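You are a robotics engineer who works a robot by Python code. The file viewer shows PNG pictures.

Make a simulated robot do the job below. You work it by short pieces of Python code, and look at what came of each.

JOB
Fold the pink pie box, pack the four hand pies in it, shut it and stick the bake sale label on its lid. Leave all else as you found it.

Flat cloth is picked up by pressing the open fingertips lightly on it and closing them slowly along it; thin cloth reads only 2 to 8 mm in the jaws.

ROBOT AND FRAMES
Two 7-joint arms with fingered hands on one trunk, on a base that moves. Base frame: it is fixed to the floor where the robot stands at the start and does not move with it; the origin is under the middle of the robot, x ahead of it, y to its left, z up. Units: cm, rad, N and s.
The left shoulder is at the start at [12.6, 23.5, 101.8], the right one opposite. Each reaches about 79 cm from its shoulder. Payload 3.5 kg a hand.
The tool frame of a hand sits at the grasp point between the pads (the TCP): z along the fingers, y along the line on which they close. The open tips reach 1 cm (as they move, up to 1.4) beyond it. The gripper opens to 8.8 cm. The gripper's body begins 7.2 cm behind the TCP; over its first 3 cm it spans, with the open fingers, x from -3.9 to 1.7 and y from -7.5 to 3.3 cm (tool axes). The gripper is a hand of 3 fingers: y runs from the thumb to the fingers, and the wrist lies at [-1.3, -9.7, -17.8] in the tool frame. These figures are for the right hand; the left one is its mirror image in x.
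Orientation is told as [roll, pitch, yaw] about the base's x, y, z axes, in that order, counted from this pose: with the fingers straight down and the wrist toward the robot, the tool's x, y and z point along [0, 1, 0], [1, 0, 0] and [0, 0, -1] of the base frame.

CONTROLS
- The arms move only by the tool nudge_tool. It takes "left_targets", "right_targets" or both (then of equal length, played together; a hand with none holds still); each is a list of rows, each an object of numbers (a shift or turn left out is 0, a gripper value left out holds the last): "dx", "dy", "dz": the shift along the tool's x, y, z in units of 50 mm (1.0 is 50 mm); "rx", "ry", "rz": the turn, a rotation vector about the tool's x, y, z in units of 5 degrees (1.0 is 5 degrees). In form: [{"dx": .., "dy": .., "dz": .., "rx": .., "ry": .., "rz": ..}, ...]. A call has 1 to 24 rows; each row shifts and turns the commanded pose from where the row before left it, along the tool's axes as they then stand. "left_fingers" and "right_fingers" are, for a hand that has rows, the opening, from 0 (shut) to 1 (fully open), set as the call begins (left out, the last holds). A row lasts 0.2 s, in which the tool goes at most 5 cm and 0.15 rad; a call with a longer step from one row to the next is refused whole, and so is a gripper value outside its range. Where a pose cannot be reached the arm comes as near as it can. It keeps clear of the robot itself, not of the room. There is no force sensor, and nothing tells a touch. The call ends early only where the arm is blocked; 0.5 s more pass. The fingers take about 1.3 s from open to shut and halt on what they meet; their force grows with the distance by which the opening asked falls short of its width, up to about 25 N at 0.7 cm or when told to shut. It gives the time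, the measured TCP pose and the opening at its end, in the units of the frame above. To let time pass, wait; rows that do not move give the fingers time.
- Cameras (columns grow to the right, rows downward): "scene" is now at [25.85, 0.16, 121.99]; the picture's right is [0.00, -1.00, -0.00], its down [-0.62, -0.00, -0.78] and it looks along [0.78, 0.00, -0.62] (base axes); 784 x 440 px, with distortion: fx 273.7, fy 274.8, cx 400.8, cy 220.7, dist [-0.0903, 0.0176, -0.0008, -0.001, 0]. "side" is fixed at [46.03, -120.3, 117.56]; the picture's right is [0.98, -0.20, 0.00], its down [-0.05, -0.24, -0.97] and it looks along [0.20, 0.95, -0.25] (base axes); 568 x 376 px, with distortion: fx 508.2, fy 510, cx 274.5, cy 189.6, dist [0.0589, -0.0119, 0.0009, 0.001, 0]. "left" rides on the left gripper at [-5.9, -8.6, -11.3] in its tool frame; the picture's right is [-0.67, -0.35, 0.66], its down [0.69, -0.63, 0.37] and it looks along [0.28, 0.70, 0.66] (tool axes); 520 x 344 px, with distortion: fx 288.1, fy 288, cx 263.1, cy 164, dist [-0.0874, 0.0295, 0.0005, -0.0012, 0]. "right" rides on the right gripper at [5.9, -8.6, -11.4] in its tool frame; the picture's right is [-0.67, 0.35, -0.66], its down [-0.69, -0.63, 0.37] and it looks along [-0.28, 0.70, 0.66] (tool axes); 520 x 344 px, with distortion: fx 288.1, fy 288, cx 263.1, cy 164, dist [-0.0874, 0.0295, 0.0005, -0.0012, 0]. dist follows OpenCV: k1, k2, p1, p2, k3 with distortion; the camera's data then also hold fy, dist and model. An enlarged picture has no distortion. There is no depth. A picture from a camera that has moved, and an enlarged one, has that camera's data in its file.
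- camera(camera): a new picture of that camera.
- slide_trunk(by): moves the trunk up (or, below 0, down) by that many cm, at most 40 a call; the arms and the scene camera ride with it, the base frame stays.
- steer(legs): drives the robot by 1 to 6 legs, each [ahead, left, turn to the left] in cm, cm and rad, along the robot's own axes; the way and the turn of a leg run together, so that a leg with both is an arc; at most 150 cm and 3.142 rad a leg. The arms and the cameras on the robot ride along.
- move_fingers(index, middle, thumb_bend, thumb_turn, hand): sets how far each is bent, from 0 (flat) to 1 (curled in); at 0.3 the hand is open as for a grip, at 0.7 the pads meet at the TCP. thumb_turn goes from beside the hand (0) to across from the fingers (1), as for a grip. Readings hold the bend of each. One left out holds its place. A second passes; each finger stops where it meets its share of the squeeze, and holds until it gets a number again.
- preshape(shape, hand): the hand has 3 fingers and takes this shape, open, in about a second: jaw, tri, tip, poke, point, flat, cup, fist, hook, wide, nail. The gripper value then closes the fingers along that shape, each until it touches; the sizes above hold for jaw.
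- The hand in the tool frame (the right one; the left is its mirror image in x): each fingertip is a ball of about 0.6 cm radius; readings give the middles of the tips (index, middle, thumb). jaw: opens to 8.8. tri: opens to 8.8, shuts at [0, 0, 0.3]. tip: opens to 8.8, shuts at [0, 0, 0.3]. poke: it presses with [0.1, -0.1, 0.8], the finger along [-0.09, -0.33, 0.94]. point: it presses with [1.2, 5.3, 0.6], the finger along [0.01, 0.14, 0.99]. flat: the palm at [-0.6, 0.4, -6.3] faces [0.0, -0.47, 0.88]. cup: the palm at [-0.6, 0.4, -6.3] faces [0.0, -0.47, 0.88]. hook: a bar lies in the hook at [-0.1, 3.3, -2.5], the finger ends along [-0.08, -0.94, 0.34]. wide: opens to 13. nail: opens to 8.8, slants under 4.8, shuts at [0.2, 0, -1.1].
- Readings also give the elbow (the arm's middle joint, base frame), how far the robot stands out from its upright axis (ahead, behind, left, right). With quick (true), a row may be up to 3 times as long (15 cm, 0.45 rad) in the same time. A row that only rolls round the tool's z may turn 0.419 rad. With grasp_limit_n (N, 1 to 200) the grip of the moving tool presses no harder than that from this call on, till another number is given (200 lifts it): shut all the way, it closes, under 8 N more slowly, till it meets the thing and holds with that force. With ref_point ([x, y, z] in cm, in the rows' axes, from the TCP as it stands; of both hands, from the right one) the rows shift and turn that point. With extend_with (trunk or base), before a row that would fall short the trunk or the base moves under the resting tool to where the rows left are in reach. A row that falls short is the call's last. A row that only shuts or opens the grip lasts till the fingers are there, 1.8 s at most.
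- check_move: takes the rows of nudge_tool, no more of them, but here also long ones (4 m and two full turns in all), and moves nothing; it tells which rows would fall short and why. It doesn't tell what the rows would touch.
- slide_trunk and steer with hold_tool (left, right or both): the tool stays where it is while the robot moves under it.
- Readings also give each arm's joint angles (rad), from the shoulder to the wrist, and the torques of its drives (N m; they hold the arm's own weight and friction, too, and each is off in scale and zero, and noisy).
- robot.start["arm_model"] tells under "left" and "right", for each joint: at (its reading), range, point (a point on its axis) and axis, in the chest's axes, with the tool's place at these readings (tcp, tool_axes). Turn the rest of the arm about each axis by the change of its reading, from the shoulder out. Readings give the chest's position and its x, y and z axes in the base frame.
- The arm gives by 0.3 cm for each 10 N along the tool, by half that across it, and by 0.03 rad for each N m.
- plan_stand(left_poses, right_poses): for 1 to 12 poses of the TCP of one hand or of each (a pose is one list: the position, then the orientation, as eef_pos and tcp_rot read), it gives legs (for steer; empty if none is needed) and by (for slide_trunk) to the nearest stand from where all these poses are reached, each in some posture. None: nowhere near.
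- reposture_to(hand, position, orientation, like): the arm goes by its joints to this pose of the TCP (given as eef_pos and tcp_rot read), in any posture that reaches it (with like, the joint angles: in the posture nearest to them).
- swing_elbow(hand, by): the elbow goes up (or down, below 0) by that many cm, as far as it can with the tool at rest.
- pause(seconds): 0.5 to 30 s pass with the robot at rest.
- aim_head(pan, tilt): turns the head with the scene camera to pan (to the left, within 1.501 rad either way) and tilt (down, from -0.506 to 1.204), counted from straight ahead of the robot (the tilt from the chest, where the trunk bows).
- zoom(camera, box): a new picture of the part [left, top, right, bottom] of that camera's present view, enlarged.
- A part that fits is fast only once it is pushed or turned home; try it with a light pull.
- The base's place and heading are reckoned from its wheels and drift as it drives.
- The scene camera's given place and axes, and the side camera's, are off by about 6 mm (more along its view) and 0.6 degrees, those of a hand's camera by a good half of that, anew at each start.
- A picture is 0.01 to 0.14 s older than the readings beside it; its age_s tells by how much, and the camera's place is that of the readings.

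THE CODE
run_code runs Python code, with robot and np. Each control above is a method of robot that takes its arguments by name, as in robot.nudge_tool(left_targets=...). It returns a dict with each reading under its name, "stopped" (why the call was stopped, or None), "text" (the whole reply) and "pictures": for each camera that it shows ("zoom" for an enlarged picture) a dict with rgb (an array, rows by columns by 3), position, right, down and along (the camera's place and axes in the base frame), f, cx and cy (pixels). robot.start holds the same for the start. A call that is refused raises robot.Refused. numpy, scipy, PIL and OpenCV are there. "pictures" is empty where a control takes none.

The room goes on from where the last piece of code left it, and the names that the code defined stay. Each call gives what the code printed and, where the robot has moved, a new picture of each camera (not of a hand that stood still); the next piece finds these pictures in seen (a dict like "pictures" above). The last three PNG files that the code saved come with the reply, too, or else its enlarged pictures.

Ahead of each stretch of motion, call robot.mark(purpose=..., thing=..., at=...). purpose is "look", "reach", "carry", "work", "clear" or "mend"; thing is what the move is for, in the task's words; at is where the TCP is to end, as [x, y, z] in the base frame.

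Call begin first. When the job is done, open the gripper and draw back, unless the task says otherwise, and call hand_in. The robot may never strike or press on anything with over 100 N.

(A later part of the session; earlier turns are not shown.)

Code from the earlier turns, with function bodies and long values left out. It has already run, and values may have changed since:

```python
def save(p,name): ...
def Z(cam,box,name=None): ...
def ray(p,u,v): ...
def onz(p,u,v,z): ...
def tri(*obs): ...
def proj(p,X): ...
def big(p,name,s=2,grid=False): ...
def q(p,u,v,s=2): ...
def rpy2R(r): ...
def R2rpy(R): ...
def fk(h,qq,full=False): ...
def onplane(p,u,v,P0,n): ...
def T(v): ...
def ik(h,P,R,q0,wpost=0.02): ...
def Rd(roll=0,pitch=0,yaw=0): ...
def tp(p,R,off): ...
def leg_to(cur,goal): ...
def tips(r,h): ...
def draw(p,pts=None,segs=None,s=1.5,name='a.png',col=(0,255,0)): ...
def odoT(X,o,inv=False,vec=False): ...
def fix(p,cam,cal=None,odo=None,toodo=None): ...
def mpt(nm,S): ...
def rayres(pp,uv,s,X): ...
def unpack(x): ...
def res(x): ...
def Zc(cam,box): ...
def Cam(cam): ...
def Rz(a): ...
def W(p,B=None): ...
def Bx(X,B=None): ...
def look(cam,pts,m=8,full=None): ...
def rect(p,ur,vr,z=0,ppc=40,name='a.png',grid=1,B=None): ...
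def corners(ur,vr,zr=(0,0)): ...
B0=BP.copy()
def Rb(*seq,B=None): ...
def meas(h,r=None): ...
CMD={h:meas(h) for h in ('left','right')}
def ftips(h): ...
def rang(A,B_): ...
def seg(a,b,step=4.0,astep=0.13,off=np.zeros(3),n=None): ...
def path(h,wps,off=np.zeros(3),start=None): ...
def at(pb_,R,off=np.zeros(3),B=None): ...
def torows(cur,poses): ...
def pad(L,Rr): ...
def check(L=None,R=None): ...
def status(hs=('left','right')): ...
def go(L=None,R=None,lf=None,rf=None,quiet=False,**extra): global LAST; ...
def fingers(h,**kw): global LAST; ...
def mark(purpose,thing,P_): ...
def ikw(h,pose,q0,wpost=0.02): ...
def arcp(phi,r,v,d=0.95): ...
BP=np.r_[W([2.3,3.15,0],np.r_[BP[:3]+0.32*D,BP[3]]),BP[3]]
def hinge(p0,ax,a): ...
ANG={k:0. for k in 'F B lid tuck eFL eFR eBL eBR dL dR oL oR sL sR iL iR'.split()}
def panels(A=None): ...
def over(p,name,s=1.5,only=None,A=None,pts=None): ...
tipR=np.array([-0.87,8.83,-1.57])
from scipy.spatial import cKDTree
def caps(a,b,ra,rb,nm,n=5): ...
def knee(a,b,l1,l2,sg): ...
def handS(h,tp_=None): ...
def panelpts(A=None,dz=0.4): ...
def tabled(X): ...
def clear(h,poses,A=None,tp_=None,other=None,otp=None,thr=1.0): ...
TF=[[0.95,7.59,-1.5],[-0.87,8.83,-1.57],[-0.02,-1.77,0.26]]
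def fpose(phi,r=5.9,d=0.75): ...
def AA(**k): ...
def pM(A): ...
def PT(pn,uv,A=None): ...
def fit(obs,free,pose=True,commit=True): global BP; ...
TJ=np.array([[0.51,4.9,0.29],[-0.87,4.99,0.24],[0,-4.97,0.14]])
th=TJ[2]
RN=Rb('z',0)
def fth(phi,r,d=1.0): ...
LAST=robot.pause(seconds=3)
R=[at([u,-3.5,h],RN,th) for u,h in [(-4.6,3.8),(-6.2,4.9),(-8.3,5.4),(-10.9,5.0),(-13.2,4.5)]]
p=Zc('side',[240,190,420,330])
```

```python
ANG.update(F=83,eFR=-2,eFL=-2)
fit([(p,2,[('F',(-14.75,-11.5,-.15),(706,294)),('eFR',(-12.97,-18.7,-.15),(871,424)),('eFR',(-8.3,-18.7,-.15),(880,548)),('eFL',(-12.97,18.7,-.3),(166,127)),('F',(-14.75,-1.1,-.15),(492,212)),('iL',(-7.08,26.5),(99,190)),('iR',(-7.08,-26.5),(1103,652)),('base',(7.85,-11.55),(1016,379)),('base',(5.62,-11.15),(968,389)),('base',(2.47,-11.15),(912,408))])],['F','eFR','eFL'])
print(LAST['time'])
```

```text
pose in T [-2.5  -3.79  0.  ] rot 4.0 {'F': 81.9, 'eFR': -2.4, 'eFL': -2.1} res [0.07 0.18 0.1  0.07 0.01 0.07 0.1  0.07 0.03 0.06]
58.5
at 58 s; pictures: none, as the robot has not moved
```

```python
def jawtips(w):
    t=TJ.copy(); g=w/8.8; t[:2,1]=0.6+g*4.35; t[2,1]=-0.7-g*4.27; t[:,2]+=0.35*4*g*(1-g)*np.array([1,1,1]); return t
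trees={}
for f in range(108,142,2):
    PP,PN=panelpts(AA(B=f),dz=0.7); PN=np.array(PN); m=np.isin(PN,['B','lid','tuck','dL','eBL']); trees[f]=cKDTree(PP[m])
PP,PN=panelpts(dz=0.5); PN=np.array(PN); tF=cKDTree(PP[np.isin(PN,['F','eFL'])])
Zb=np.array([0,0,0,0.])
resu=[]
for w in (8.8,6,4):
  t=jawtips(w)*[-1,1,1]; S,rad,nm=handS('left',t)
  for yaw in (-75,-60,-45,-30,-15):
    for lean in (0,-10,-18):
      for u0 in (-2,-1,0,1):
        for v0 in (6,8):
          R=Rb('z',yaw,'y',lean,B=Zb); tt=t@R.T
          # level the thumb and the fingers
          pit=np.degrees(np.arctan2(tt[:2,2].min()-tt[2,2]+0.12,t[1,1]-t[2,1])); R=Rb('y',pit,'z',yaw,'y',lean,B=Zb); tt=t@R.T
          P_=np.array([u0,v0,0.6-tt[:2,2].min()]); X=P_+S@R.T; T3=P_+tt
          if T3[2,0]<-4.3 or T3[2,1]>12.5: continue
          cf=(tF.query(X)[0]-rad).min()
          if cf<0.5: continue
          fm=max([f for f in trees if (trees[f].query(X)[0]-rad).min()>0] or [0])
          resu.append((fm,w,yaw,lean,round(pit,1),u0,v0,round(cf,1),T3[1].round(1).tolist(),T3[2].round(1).tolist()))
resu.sort(key=lambda r:-r[0])
for lean in (0,-10,-18):
  for w in (8.8,6,4):
    for r_ in [x for x in resu if x[1]==w and x[3]==lean][:2]: print(r_)
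```

```text
(114, 8.8, -45, 0, np.float64(-0.2), 0, 6, np.float64(3.5), [4.1, 3.1, 0.6], [-3.5, 9.5, 0.7])
(114, 8.8, -45, 0, np.float64(-0.2), 0, 8, np.float64(3.5), [4.1, 5.1, 0.6], [-3.5, 11.5, 0.7])
(118, 6, -45, 0, np.float64(-0.2), -1, 6, np.float64(3.4), [2.1, 4.1, 0.6], [-3.6, 8.6, 0.7])
(118, 6, -45, 0, np.float64(-0.2), -1, 8, np.float64(3.4), [2.1, 6.1, 0.6], [-3.6, 10.6, 0.7])
(122, 4, -30, 0, np.float64(-0.3), -2, 6, np.float64(2.7), [0.7, 5.5, 0.6], [-4.3, 7.3, 0.7])
(122, 4, -30, 0, np.float64(-0.3), -2, 8, np.float64(2.7), [0.7, 7.5, 0.6], [-4.3, 9.3, 0.7])
(118, 8.8, -60, -10, np.float64(4.4), -1, 6, np.float64(3.4), [2.3, 2.2, 0.9], [-3.5, 10.3, 0.7])
(118, 8.8, -60, -10, np.float64(4.4), -1, 8, np.float64(3.5), [2.3, 4.2, 0.9], [-3.5, 12.3, 0.7])
(122, 6, -60, -10, np.float64(4.1), -2, 6, np.float64(3.1), [0.6, 3.4, 0.9], [-3.8, 9.1, 0.7])
(122, 6, -60, -10, np.float64(4.1), -2, 8, np.float64(3.1), [0.6, 5.4, 0.9], [-3.8, 11.1, 0.7])
(124, 4, -45, -10, np.float64(6.0), -2, 8, np.float64(2.7), [0.5, 6.8, 0.8], [-3.8, 9.9, 0.7])
(124, 4, -30, -10, np.float64(7.8), -2, 8, np.float64(2.4), [0.7, 7.5, 0.8], [-4.3, 9.3, 0.7])
(124, 8.8, -75, -18, np.float64(3.6), -2, 6, np.float64(2.4), [0.2, 1.5, 1.1], [-3.3, 10.8, 0.7])
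(122, 8.8, -60, -18, np.float64(7.9), -1, 6, np.float64(2.5), [2.3, 2.2, 1.0], [-3.5, 10.3, 0.7])
(126, 6, -60, -18, np.float64(7.5), -2, 8, np.float64(2.5), [0.7, 5.4, 1.0], [-3.7, 11.2, 0.7])
(124, 6, -60, -18, np.float64(7.5), -2, 6, np.float64(2.4), [0.7, 3.4, 1.0], [-3.7, 9.2, 0.7])
(126, 4, -60, -18, np.float64(7.1), -2, 8, np.float64(2.5), [0.2, 6.3, 1.0], [-3.2, 10.3, 0.7])
(126, 4, -45, -18, np.float64(10.9), -2, 8, np.float64(2.3), [0.5, 6.9, 1.0], [-3.8, 9.9, 0.7])
at 58 s; pictures: none, as the robot has not moved
```

```python
CMD['right']=meas('right')
RNp=Rb('y',-4)
g=at([-8.45,-3.9,4.7],RNp)
mark('reach','pink pie box front wall',g[0])
go(R=seg(CMD['right'],g,n=2)+[g]*4,rf=0.0,grasp_limit_n=14)
go(L=path('left',[(at([3,6.3,2.6],Rb('z',-88)),1.2)]))
p=Zc('side',[240,190,420,330]); over(p,'b.png',s=2,only=['F','eFR','eFL','base','oR','iR'])
```

```text
t 60.2
left tcp [3.12 6.03 0.94] err [ 0.34 -0.14  0.64] [-1.3 -0.4 -0. ] w 8.33 bend [0.3, 0.3, 0.33, 0.97]
   tips [[2.65, 0.98, 0.88], [3.96, 1.03, 0.68], [3.15, 10.95, 0.73]] tq [6.4, 4.84, -0.05, -0.39, -1.24, -1.04, 0.04] q [0.92, 0.74, -0.86, 1.26, 2.01, -1.26, -0.75] elb [-20.  32.  24.]
right tcp [-8.6  -3.78  4.58] err [-0.15  0.12 -0.12] [-0.2  0.3 -0.2] w 4.65 bend [0.53, 0.51, 0.46, 0.99]
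   tips [[-6.09, -3.26, 4.5], [-5.92, -4.67, 4.52], [-11.87, -3.78, 4.1]] tq [7.72, 0.82, 4.48, 2.21, -0.28, -0.22, 0.02] q [1.17, 0.37, -1.39, 1.87, 0.98, -1.93, 2.26] elb [-21. -33.  24.]
t 62.2
left tcp [3.22 6.31 2.77] err [0.22 0.01 0.17] [ 0.1 -0.2 -0.1] w 8.33 bend [0.3, 0.3, 0.33, 0.97]
   tips [[2.95, 1.25, 2.59], [4.24, 1.41, 2.41], [3.04, 11.22, 2.68]] tq [12.88, 5.66, 5.41, 1.83, 0.31, 0.18, 0.1] q [0.94, 0.78, -0.87, 1.34, 1.98, -1.25, -0.64] elb [-19.  33.  25.]
right tcp [-8.28 -3.75  4.59] err [ 0.17  0.15 -0.11] [-0.2  0.3 -0.2] w 0.0 bend [0.7, 0.71, 0.68, 1.0]
   tips [[-8.09, -3.29, 4.32], [-8.03, -4.62, 4.34], [-9.17, -3.69, 4.34]] tq [7.86, 0.39, 4.87, 2.49, -0.3, -0.26, 0.02] q [1.17, 0.37, -1.39, 1.87, 0.98, -1.94, 2.26] elb [-21. -33.  24.]
at 62 s; pictures: scene, right, left, side, b.png
```

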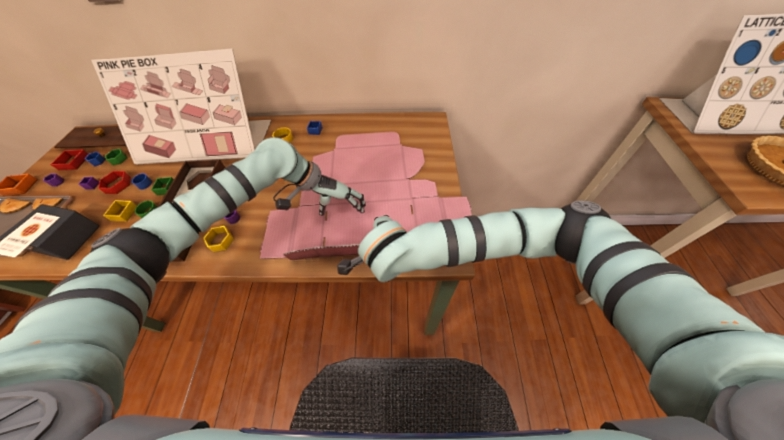

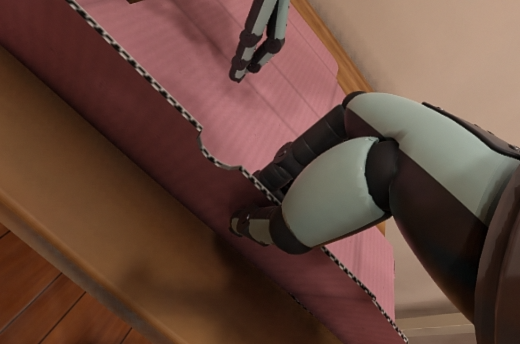

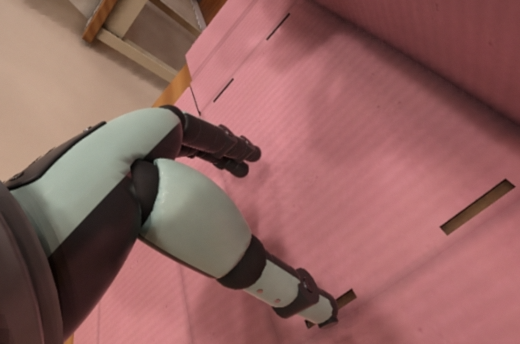

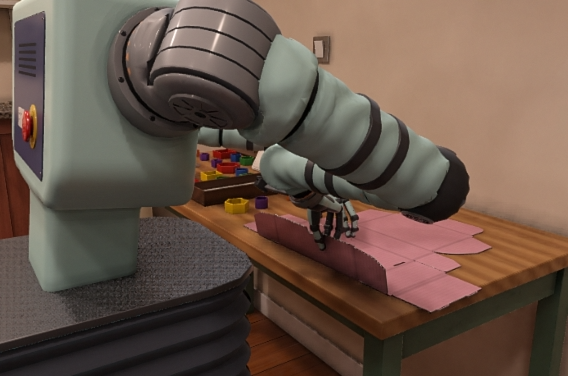

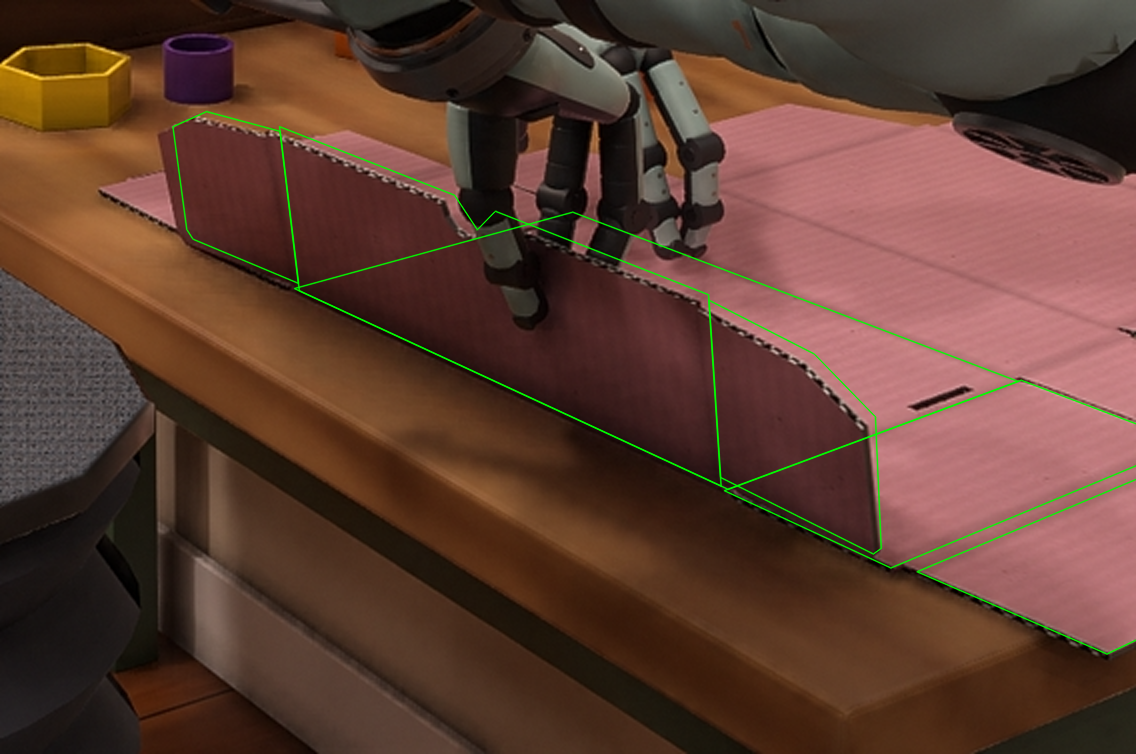

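```python
Bs=BP.copy(); B1=np.r_[W([-12.5,-14.4,0],B0),B0[3]]
ss=np.linspace(0,1,10)[1:]; ss=0.5*ss+0.5*(3*ss**2-2*ss**3)
R=[];L=[]
for s in ss:
    B=Bs+(B1-Bs)*s
    R.append(at([-8.45,-3.9,4.75],Rb('y',-4,B=B),B=B))
    L.append(at(np.array([3,6.3,2.6])*(1-s)+np.array([0,7.5,2.8])*s,Rb('y',3.5*s,'z',-88+33*s,'y',-8*s,B=B),B=B))
check(L,R)
Sr,rr,_=handS('right'); Sl,rl,_=handS('left')
print([round(float((np.linalg.norm((a[0]+Sl@a[1].T)[:,None]-(b[0]+Sr@b[1].T)[None],axis=2)-rl[:,None]-rr[None]).min()),1) for a,b in zip(L,R)])
```

```text
check n=9: every row is in reach
left fingertips at the last pose, as now bent (base frame): [[75.9, -36.6, 80.8], [76.6, -35.4, 80.8], [67.8, -30.8, 80.8]]
right fingertips at the last pose, as now bent (base frame): [[68.1, -46.6, 82.6], [68.7, -47.9, 82.6], [67.3, -47.4, 82.6]]
[8.2, 8.1, 8.1, 8.2, 8.2, 8.2, 8.1, 7.3, 6.8]
at 62 s; pictures: scene, side
```

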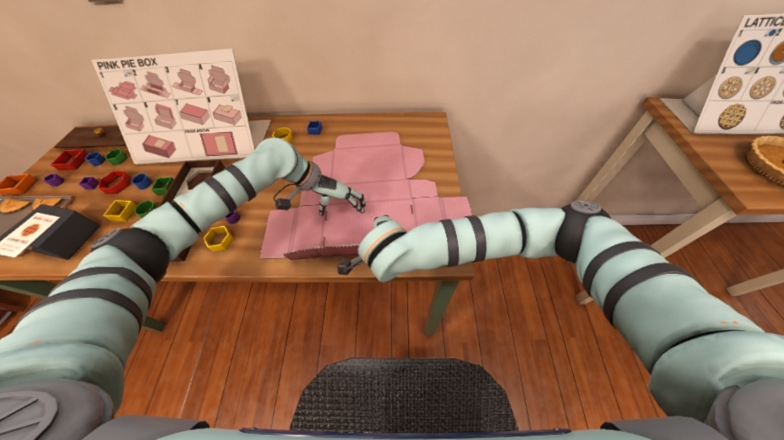

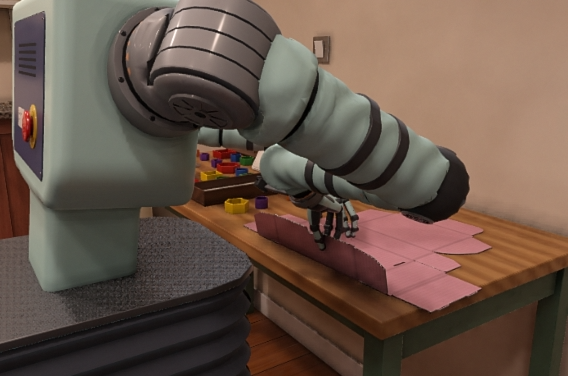

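```python
mark('carry','pink pie box',R[-1][0])
go(L,R,lf=0.8)
BP=B1.copy()
ps_=look('scene',corners((-10,37),(-29,29),(0,7))); over(ps_,'a.png')
p=Zc('side',[240,190,500,350]); over(p,'b.png',s=2)
```

```text
t 65.2
left tcp [-10.12  -2.36   2.8 ] err [0.08 0.05 0.  ] [ 0.3 -0.1 -0.2] w 7.1 bend [0.38, 0.38, 0.38, 0.98]
   tips [[-8.41, -6.09, 2.46], [-7.24, -5.44, 2.7], [-12.26, 1.28, 2.46]] tq [9.06, 3.62, 4.64, 3.19, -0.13, 0.17, 0.09] q [0.7, 0.72, -0.98, 2.09, 0.91, -1.31, 0.72] elb [-24.  33.  19.]
right tcp [-19.52 -13.03   4.84] err [-0.1   0.16  0.09] [ 0.1 -0.2  0.1] w 0.0 bend [0.71, 0.71, 0.68, 1.0]
   tips [[-19.33, -12.41, 4.54], [-19.26, -13.79, 4.47], [-20.4, -12.9, 4.58]] tq [5.28, 1.78, 3.03, 2.9, -0.1, -0.19, -0.01] q [0.95, 0.62, -1.48, 2.37, 1.0, -2.35, 2.62] elb [-26. -42.  21.]
at 65 s; pictures: scene, right, left, side, a.png, b.png
```

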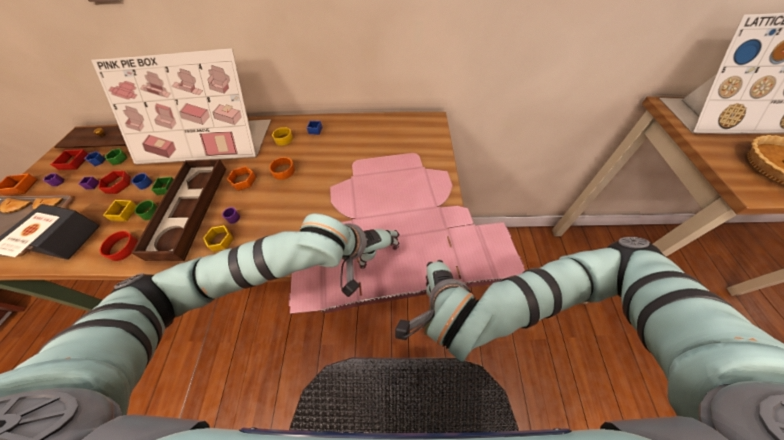

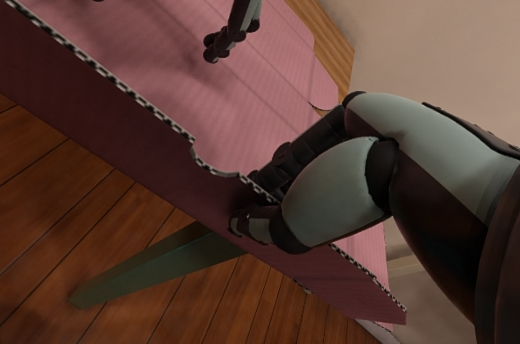

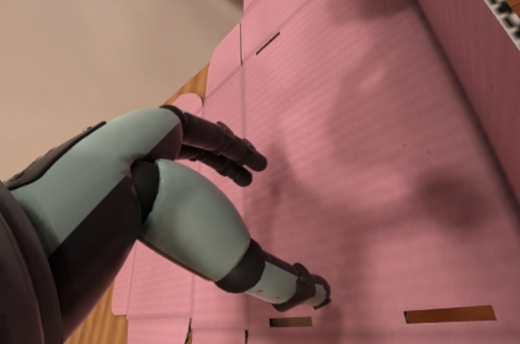

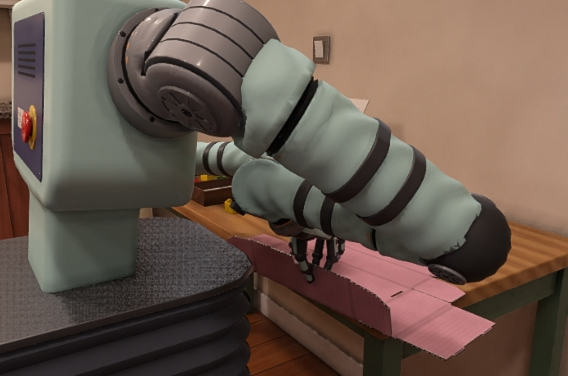

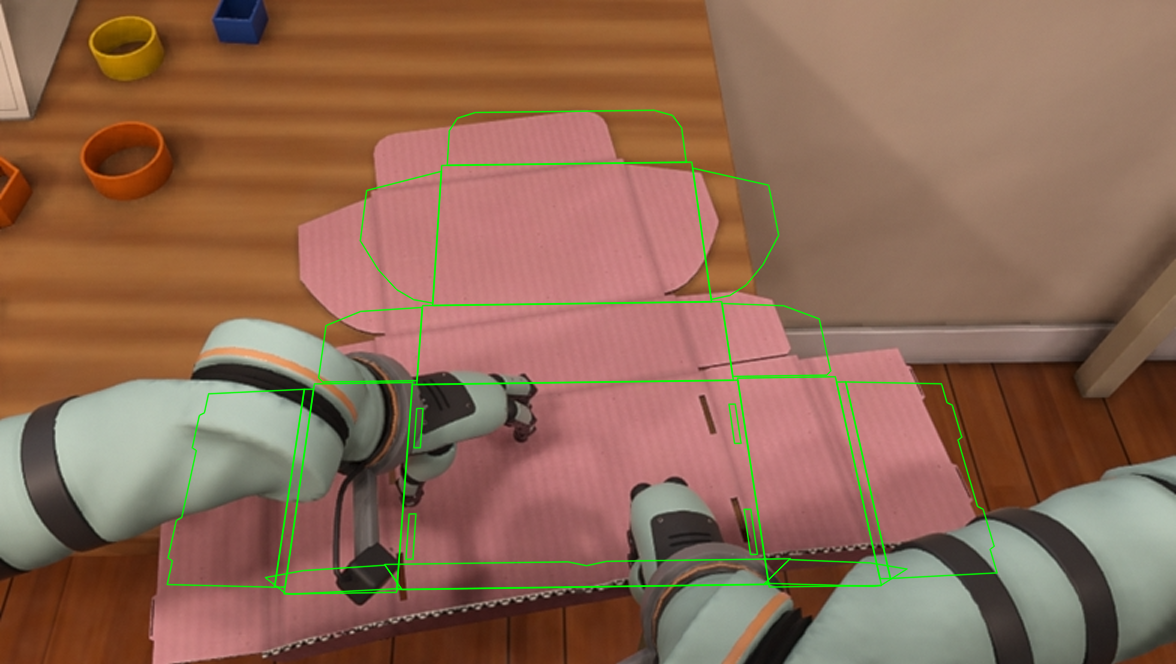

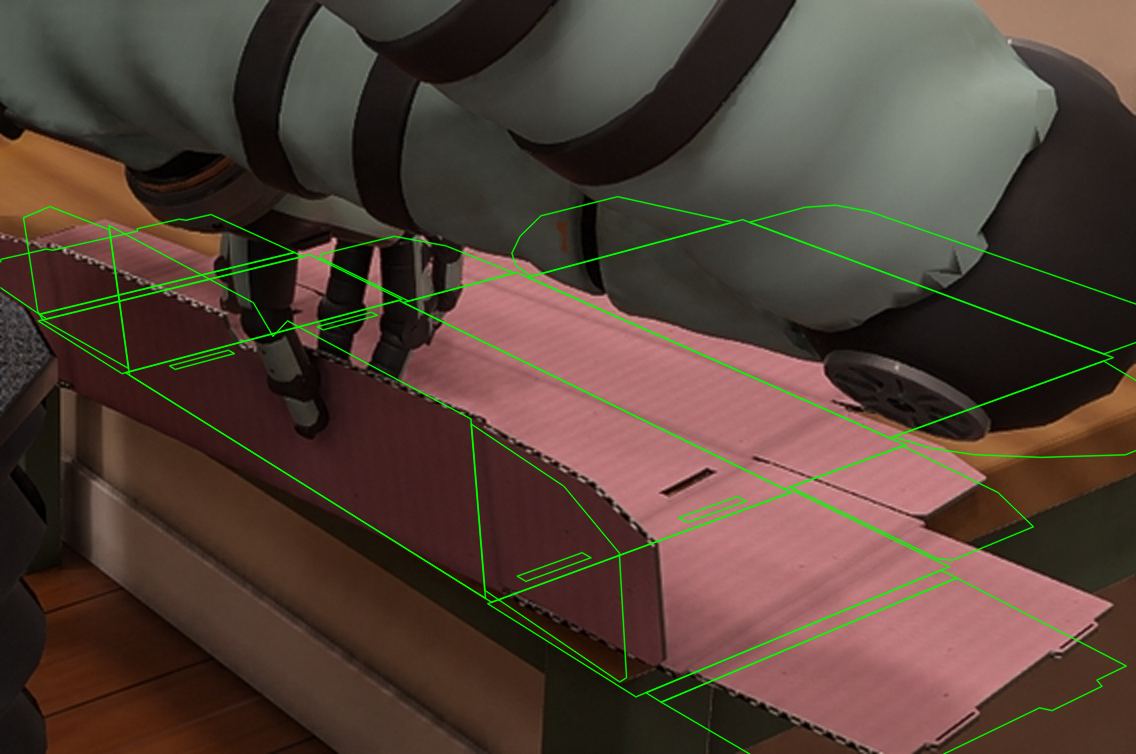

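```python
fit([(ps_,1.5,[('iR',(7.08,-26.5),(897,349)),('dR',(26.8,-16.9),(701,173)),('dL',(26.8,16.9),(298,226)),('base',(7.85,-11.55),(700,369)),('base',(5.62,-11.15),(702,397)),('base',(2.47,-11.15),(713,433)),('lid',(29.6,-10.72),(623,160)),('eBR',(12.97,-18.7),(771,299))]),
(p,2,[('iR',(7.08,-26.5),(1112,603)),('eBR',(12.97,-18.7),(985,477)),('base',(7.85,-11.55),(753,458)),('eFR',(-12.97,-18.7,-.15),(655,543)),('F',(-14.75,-11.5,-.15),(483,417)),('F',(-14.75,1.1,-.15),(224,313))])],['F','eFR'])
status()
Pn,Rn=CMD['right']
R=[(Pn+W([0.0,-0.3*s,0],B0)-B0[:3],Rz(np.radians(-11*s))@Rn) for s in (0.25,0.5,0.75,1)]
check(R=R)
```

```text
pose in T [-13.47 -13.28   0.  ] rot 9.0 {'F': 79.3, 'eFR': -3.4} res [0.07 0.08 0.1  0.15 0.14 0.07 0.04 0.09 0.13 0.13 0.05 0.01 0.07 0.09]
left tcp [2.04 6.19 2.8 ] err [0.08 0.04 0.  ] [ 0.3 -0.1 -0.2] w 7.1 bend [0.38, 0.38, 0.38, 0.98]
   tips [[3.42, 2.32, 2.46], [4.64, 2.87, 2.7], [0.22, 9.99, 2.46]] tq [9.06, 3.62, 4.64, 3.19, -0.13, 0.17, 0.09] q [0.7, 0.72, -0.98, 2.09, 0.91, -1.31, 0.72] elb [-9. 43. 19.]
right tcp [-8.25 -3.63  4.84] err [-0.08  0.17  0.09] [ 0.1 -0.3  0.1] w 0.0 bend [0.71, 0.71, 0.68, 1.0]
   tips [[-8.01, -3.02, 4.54], [-8.06, -4.41, 4.47], [-9.11, -3.43, 4.58]] tq [5.28, 1.78, 3.03, 2.9, -0.1, -0.19, -0.01] q [0.95, 0.62, -1.48, 2.37, 1.0, -2.35, 2.62] elb [-17. -32.  21.]
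check n=4: every row is in reach
right fingertips at the last pose, as now bent (base frame): [[68.2, -46.8, 82.6], [68.7, -48.1, 82.6], [67.4, -47.5, 82.6]]
at 65 s; pictures: scene, side
```

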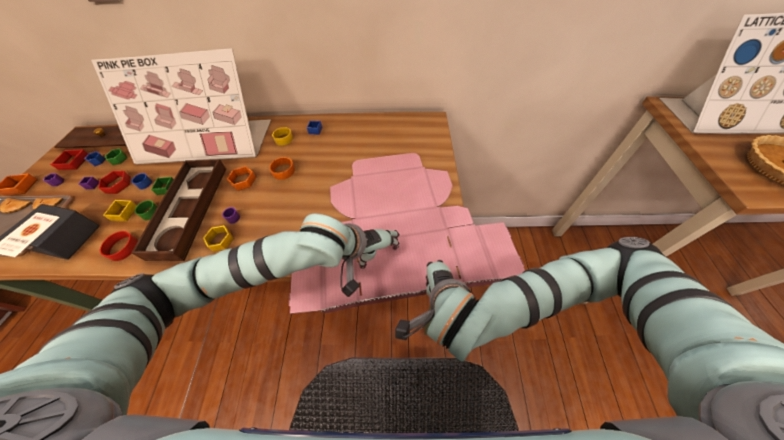

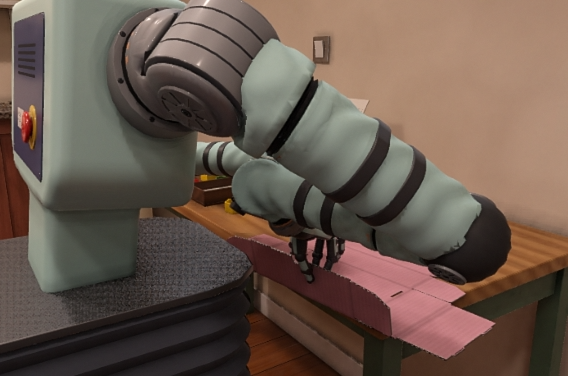

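```python
R=[(Pn+W([0.3*s,0,0],B0)-B0[:3],Rz(np.radians(-11*s))@Rn) for s in (0.25,0.5,0.75,1)]
mark('carry','pink pie box',R[-1][0])
go(R=R)
BP=B1.copy()
ps_=look('scene',corners((-10,37),(-29,29),(0,7))); over(ps_,'a.png')
```

```text
t 66.6
left tcp [2.01 6.22 2.85] err [0.05 0.07 0.05] [ 0.3 -0.1 -0.2] w 7.1 bend [0.38, 0.38, 0.38, 0.98]
   tips [[3.39, 2.35, 2.51], [4.61, 2.9, 2.75], [0.19, 10.02, 2.51]] tq [9.09, 3.43, 4.6, 3.21, -0.11, 0.12, 0.1] q [0.7, 0.73, -0.98, 2.09, 0.91, -1.31, 0.72] elb [-9. 43. 19.]
right tcp [-7.86 -3.62  4.71] err [ 0.01  0.22 -0.04] [-0.  -0.1 -0. ] w 0.0 bend [0.71, 0.7, 0.68, 1.0]
   tips [[-7.61, -3.03, 4.37], [-7.71, -4.48, 4.52], [-8.76, -3.4, 4.41]] tq [4.57, -0.14, 3.23, 3.0, -0.2, -0.19, 0.07] q [0.73, 0.48, -1.27, 2.31, 1.13, -2.71, 2.77] elb [-21. -29.  15.]
at 67 s; pictures: scene, right, side, a.png
```

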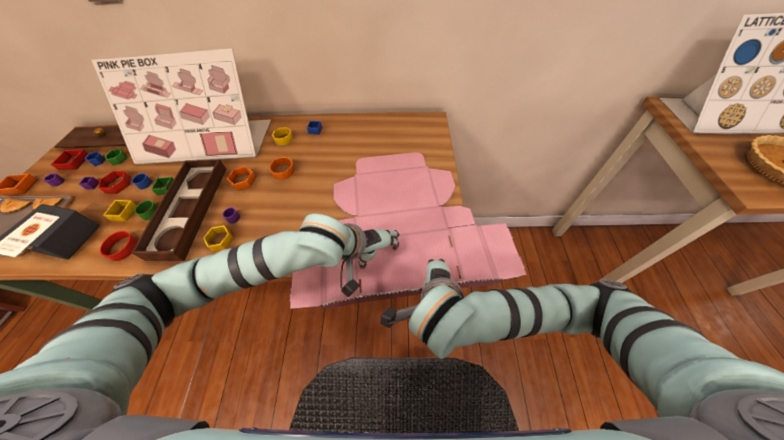

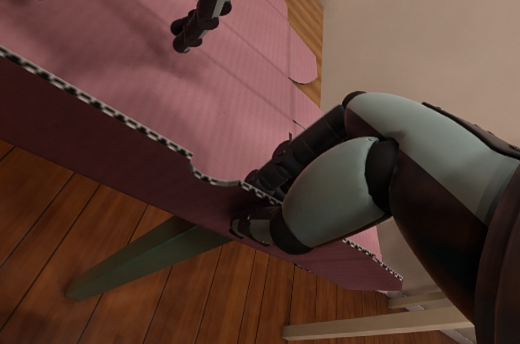

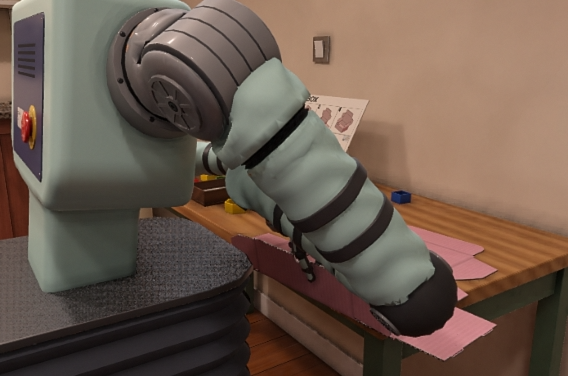

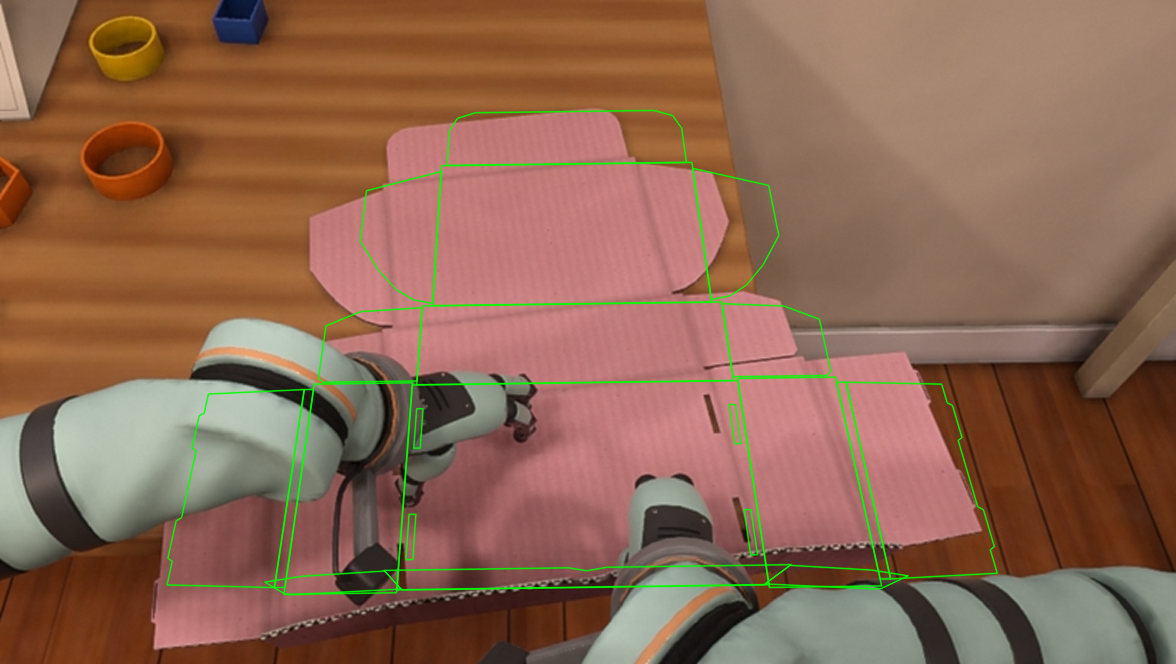

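```python
BP=np.r_[W([-13,-13.5,0],B0),B0[3]+0.127]
fit([(ps_,1.5,[('iR',(7.08,-26.5),(906,352)),('iR',(-7.08,-26.5),(981,531)),('iL',(-7.08,26.5),(154,648)),('dR',(26.8,-16.9),(712,172)),('dL',(26.8,16.9),(310,217)),('base',(7.85,-11.55),(705,367)),('base',(5.62,-11.15),(707,395)),('base',(2.47,-11.15),(717,432)),('lid',(29.6,-10.72),(634,157)),('eBR',(12.97,-18.7),(779,301)),('eFL',(-12.97,18.7,-.15),(262,636))])],['F'])
status()
pl=Cam('left'); over(pl,'a.png',s=2.4,pts=tips(LAST,'left'),only=['base','slotL1','slotL-1','slotR1','slotR-1','F'])
```

```text
pose in T [-13.07 -13.47   0.  ] rot 7.4 {'F': 78.5} res [0.15 0.07 0.15 0.14 0.09 0.1  0.09 0.05 0.08 0.02 0.07]
left tcp [1.46 6.51 2.85] err [0.05 0.07 0.05] [ 0.3 -0.1 -0.2] w 7.1 bend [0.38, 0.38, 0.38, 0.98]
   tips [[2.95, 2.68, 2.51], [4.15, 3.27, 2.75], [-0.46, 10.27, 2.51]] tq [9.09, 3.43, 4.6, 3.21, -0.11, 0.12, 0.1] q [0.7, 0.73, -0.98, 2.09, 0.91, -1.31, 0.72] elb [-10.  43.  19.]
right tcp [-8.14 -3.59  4.71] err [ 0.    0.22 -0.04] [-0.  -0.1 -0. ] w 0.0 bend [0.71, 0.7, 0.68, 1.0]
   tips [[-7.9, -2.99, 4.37], [-7.96, -4.44, 4.52], [-9.03, -3.4, 4.41]] tq [4.57, -0.14, 3.23, 3.0, -0.2, -0.19, 0.07] q [0.73, 0.48, -1.27, 2.31, 1.13, -2.71, 2.77] elb [-21. -29.  15.]
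at 67 s; pictures: a.png
```

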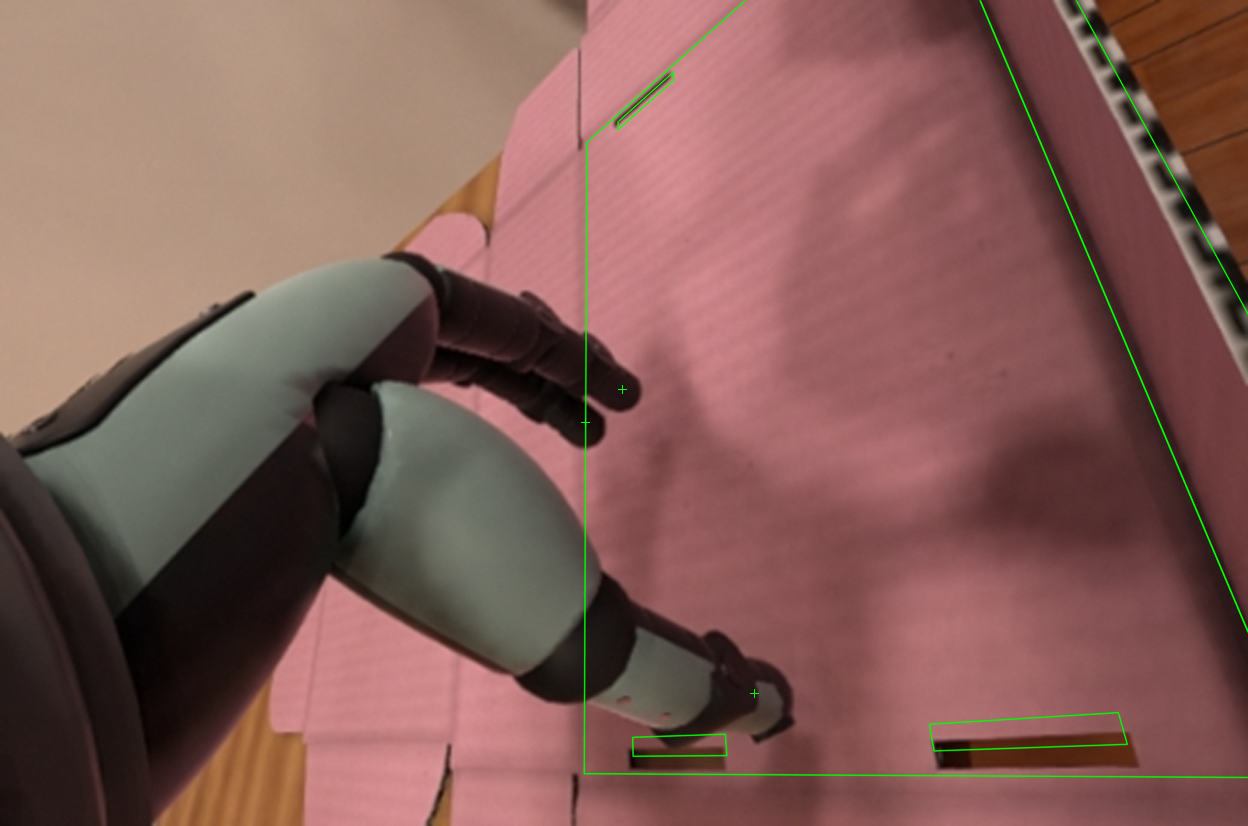

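```python
CMD['left']=meas('left')
tl_=ftips('left')[2]
RHo=Rb('y',3.5,'z',-55,'y',-8)
L=path('left',[(at([-3.0,11.5,1.5],RHo,tl_),2),(at([-3.0,11.5,0.4],RHo,tl_),0.55)],off=tl_)
piv=CMD['right'][0].copy(); h0=L[-1]
def rotabout(pose,piv,a): return (piv+Rz(a)@(pose[0]-piv),Rz(a)@pose[1])
ex=W([0.45,0,0])-BP[:3]
L2=[(rotabout(h0,piv,np.radians(-7.8*s))[0]+ex*min(1,2*s),rotabout(h0,piv,np.radians(-7.8*s))[1]) for s in (0.2,0.4,0.6,0.8,1)]
clear('left',L,thr=0.5)
mark('work','pink pie box',L2[-1][0])
go(L=L+[h0]+L2)
BP=B1.copy()
ps_=look('scene',corners((-10,37),(-29,29),(0,7))); over(ps_,'a.png')
```

```text
left 2 {'thumb/base': 0.27, 'index/base': 0.46}
  left 3 {'thumb/base': -0.25, 'index/base': -0.05, 'middle/base': 0.13, 'index/table': 0.17}
t 69.0
left tcp [1.39 6.81 1.02] err [ 0.   -0.09  0.26] [0.3 0.  0.7] w 7.21 bend [0.37, 0.38, 0.37, 0.98]
   tips [[2.95, 2.91, 0.73], [4.1, 3.58, 0.91], [-0.65, 10.43, 0.77]] tq [7.43, 5.03, 3.14, 0.55, -0.48, -0.47, -0.11] q [0.68, 0.72, -1.0, 2.06, 0.86, -1.25, 0.7] elb [-11.  43.  19.]
right tcp [-8.2  -3.59  4.63] err [-0.07  0.22 -0.12] [ 0.1 -0.2  0. ] w 0.0 bend [0.71, 0.7, 0.67, 1.0]
   tips [[-8.05, -3.32, 4.33], [-8.18, -4.77, 4.37], [-9.01, -3.26, 4.45]] tq [4.94, 1.35, 2.93, 3.6, -0.24, -0.37, -0.05] q [0.73, 0.48, -1.28, 2.31, 1.12, -2.7, 2.77] elb [-21. -29.  15.]
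at 69 s; pictures: scene, left, side, a.png
```

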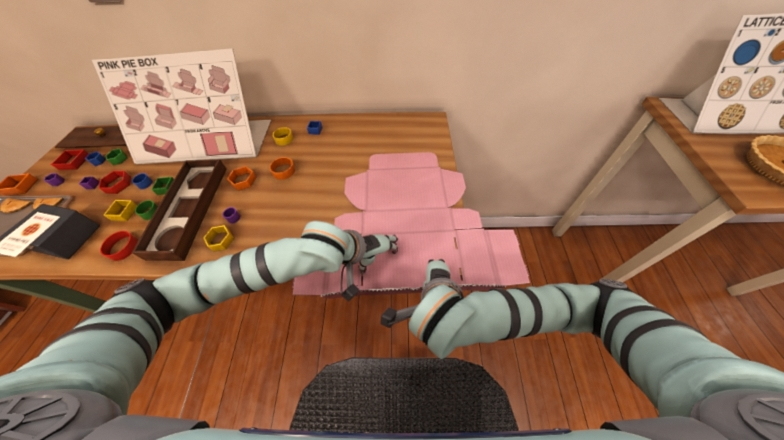

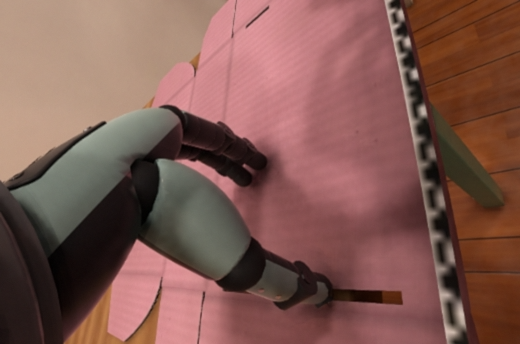

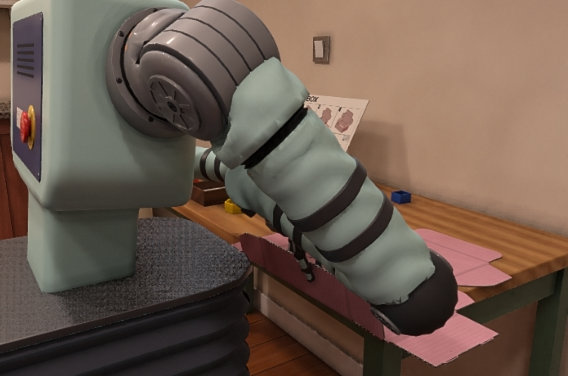

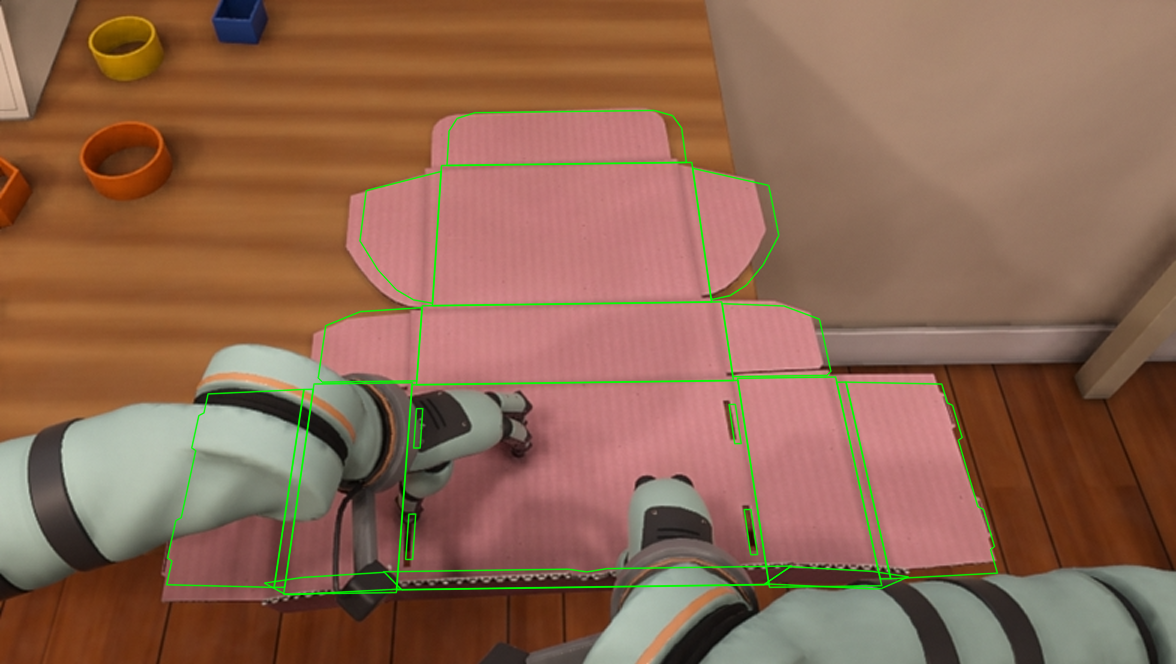

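```python
h1=CMD['left']
L=[rotabout(h1,piv,np.radians(-2.3*s)) for s in (0.5,1)]
L+=[(L[-1][0]-[0,0,0.2*k],L[-1][1]) for k in (1,2)]
mark('work','pink pie box',L[-1][0])
go(L=L,quiet=True)
Pn,Rn=CMD['right']
R=[(Pn,Rn)]*4+path('right',[(at([-8.4,-5,9.5],Rb('z',0)),2),(at([-5,-16,13],Rb('z',35)),4.5)])
check(R=R)
mark('clear','pink pie box',R[-1][0])
go(R=R,rf=0.9,grasp_limit_n=200)
ps_=look('scene',corners((-10,37),(-29,29),(0,7))); over(ps_,'a.png')
```

```text
check n=12: right hand would fall short: row 9, 10, 11, 12 (row 9: joint 4 at its end (1 is at the shoulder); short by 1.9 cm and 0.105 rad; another posture of the arm reaches the last pose; with extend_with the robot looks for a place from which the rows are in reach)
right fingertips at the last pose, as now bent (base frame): [[75.0, -56.6, 90.8], [76.9, -57.3, 90.8], [75.1, -57.7, 90.9]]
t 74.0
left tcp [0.35 7.26 0.84] err [-0.03 -0.36  0.48] [0.1 0.  0.4] w 6.98 bend [0.39, 0.38, 0.38, 0.99]
   tips [[2.21, 3.63, 0.51], [3.33, 4.28, 0.74], [-1.87, 10.93, 0.58]] tq [2.15, 5.86, -0.53, -1.8, 0.14, -0.98, -0.08] q [0.71, 0.72, -1.01, 2.02, 0.89, -1.2, 0.64] elb [-16.  42.  19.]
right tcp [-7.72 -7.53 10.28] err [-2.72  8.47 -2.72] [ -0.1   0.  -26.4] w 8.02 bend [0.33, 0.34, 0.33, 0.98]
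   tips [[-3.21, -6.3, 9.97], [-3.06, -7.69, 9.97], [-12.33, -8.24, 10.02]] tq [3.27, 0.49, 1.98, 3.64, -0.11, 0.08, 0.03] q [0.35, 0.39, -0.69, 2.51, 0.99, -2.47, 1.69] elb [-27. -31.  10.]
at 74 s; pictures: scene, right, left, side, a.png
```

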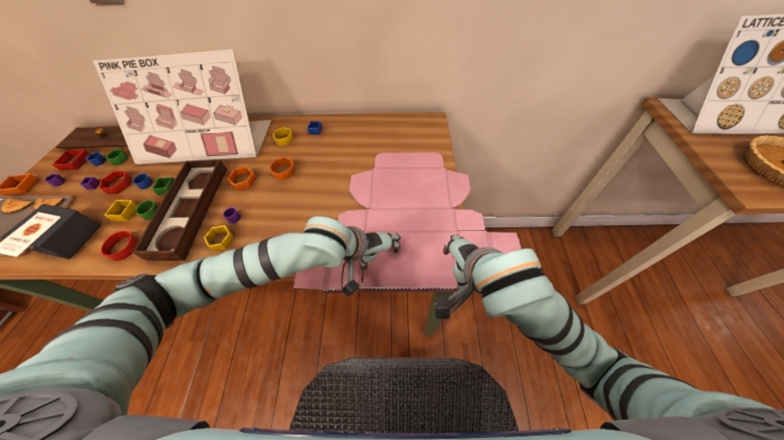

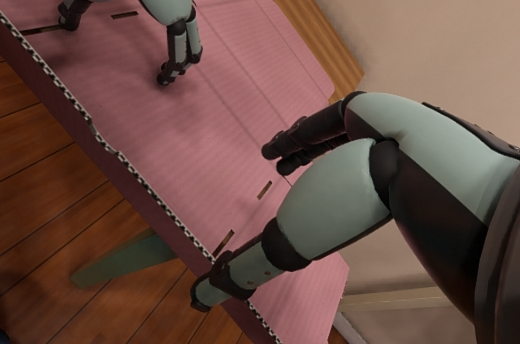

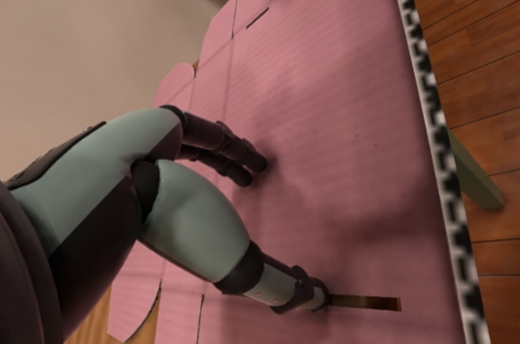

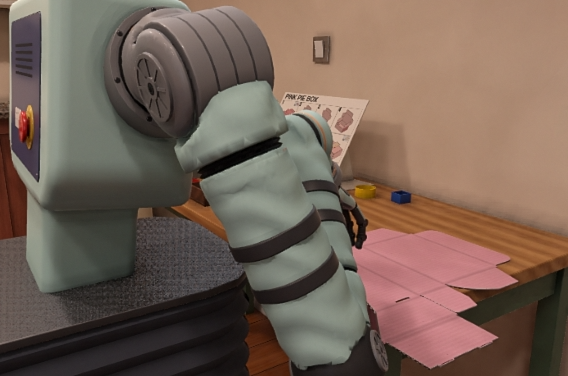

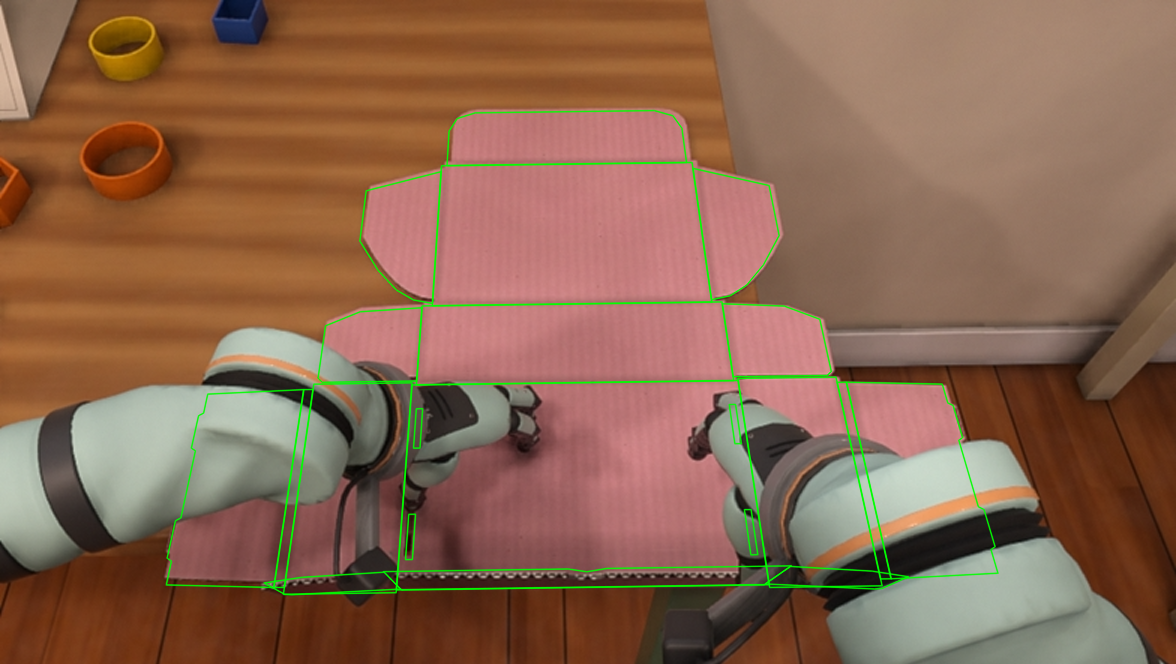

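```python
BP=np.r_[W([0.15,-0.2,0],B1),B1[3]-0.004]; ANG.update(F=80.5,eFR=-2,eFL=-2)
CMD['right']=meas('right')
def ok(L=None,R=None):
    L,R,n=pad(L,R); kw={}
    idx=list(range(n)) if n<=24 else sorted(set(np.round(np.linspace(0,n-1,24)).astype(int)))
    if L: kw['left_targets']=torows(CMD['left'],[L[i] for i in idx])
    if R: kw['right_targets']=torows(CMD['right'],[R[i] for i in idx])
    t=robot.check_move(**kw)['text'].split('\n')[0]; print('check n=%d:'%n,t); return 'every row is in reach' in t
RA0=Rb('y',-8,'z',72,'y',-20)
R=path('right',[(at([8,-11,12],Rb('z',25),tipR),4.5),(at([22.8,-20,4],RA0,tipR),4.5)],off=tipR)
R2=path('right',[(at([22.8,-19,-2.3],RA0,tipR),3),(at([22.8,-15.3,-2.3],RA0,tipR),1.8)],off=tipR,start=R[-1])
def bpose(phi,r,v,d=0.9,yaw=85,lean=-20,pit=-8):
    f=np.radians(phi); return at([7.62+r*np.cos(f)+d*np.sin(f),v,r*np.sin(f)-d*np.cos(f)],Rb('y',pit,'z',yaw,'y',lean),tipR)
R3=[at([22.8,-15.25,-0.8],RA0,tipR),at([22.7,-15.1,0.7],RA0,tipR),bpose(10,15,-13.2,yaw=74),bpose(15,14.4,-11,yaw=77),bpose(22,13.5,-9,yaw=80),bpose(31,12.5,-7.5,yaw=83),bpose(42,11.5,-6.8,yaw=86),bpose(54,11,-6.8,yaw=88)]
clear('right',R+R2,tp_=TF)
print('arc'); clear('right',R3,A=[AA(B=b,dR=d) for b,d in ((0,12),(2,22),(10,30),(15,30),(22,30),(31,30),(42,28),(54,28))],tp_=TF,thr=0.7)
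ok(R=R+R2+R3)
```

```text
right 16 {'middle/dR': 0.62, 'middle/table': 0.62}
arc
  right 0 {'middle/dR': 0.45, 'middle/table': 0.57}
  right 1 {'middle/dR': 0.55}
  right 2 {'index/table': 0.51}
  right 3 {'index/dR': -0.47, 'middle/dR': -0.1, 'middle/lid': 0.38}
  right 4 {'middle/lid': -0.54, 'index/dR': -0.5, 'middle/dR': -0.41, 'palm/dR': -0.2, 'index/lid': -0.16}
  right 5 {'middle/lid': -0.47, 'index/lid': -0.39, 'palm/dR': 0.06, 'middle/dR': 0.36, 'index/dR': 0.49}
  right 6 {'middle/lid': -0.46, 'index/lid': -0.34, 'palm/dR': 0.03, 'middle/dR': 0.64}
  right 7 {'palm/dR': -0.56, 'middle/lid': -0.48, 'index/lid': -0.34, 'middle/dR': 0.26}
check n=25: every row is in reach
at 74 s; pictures: scene, side
```

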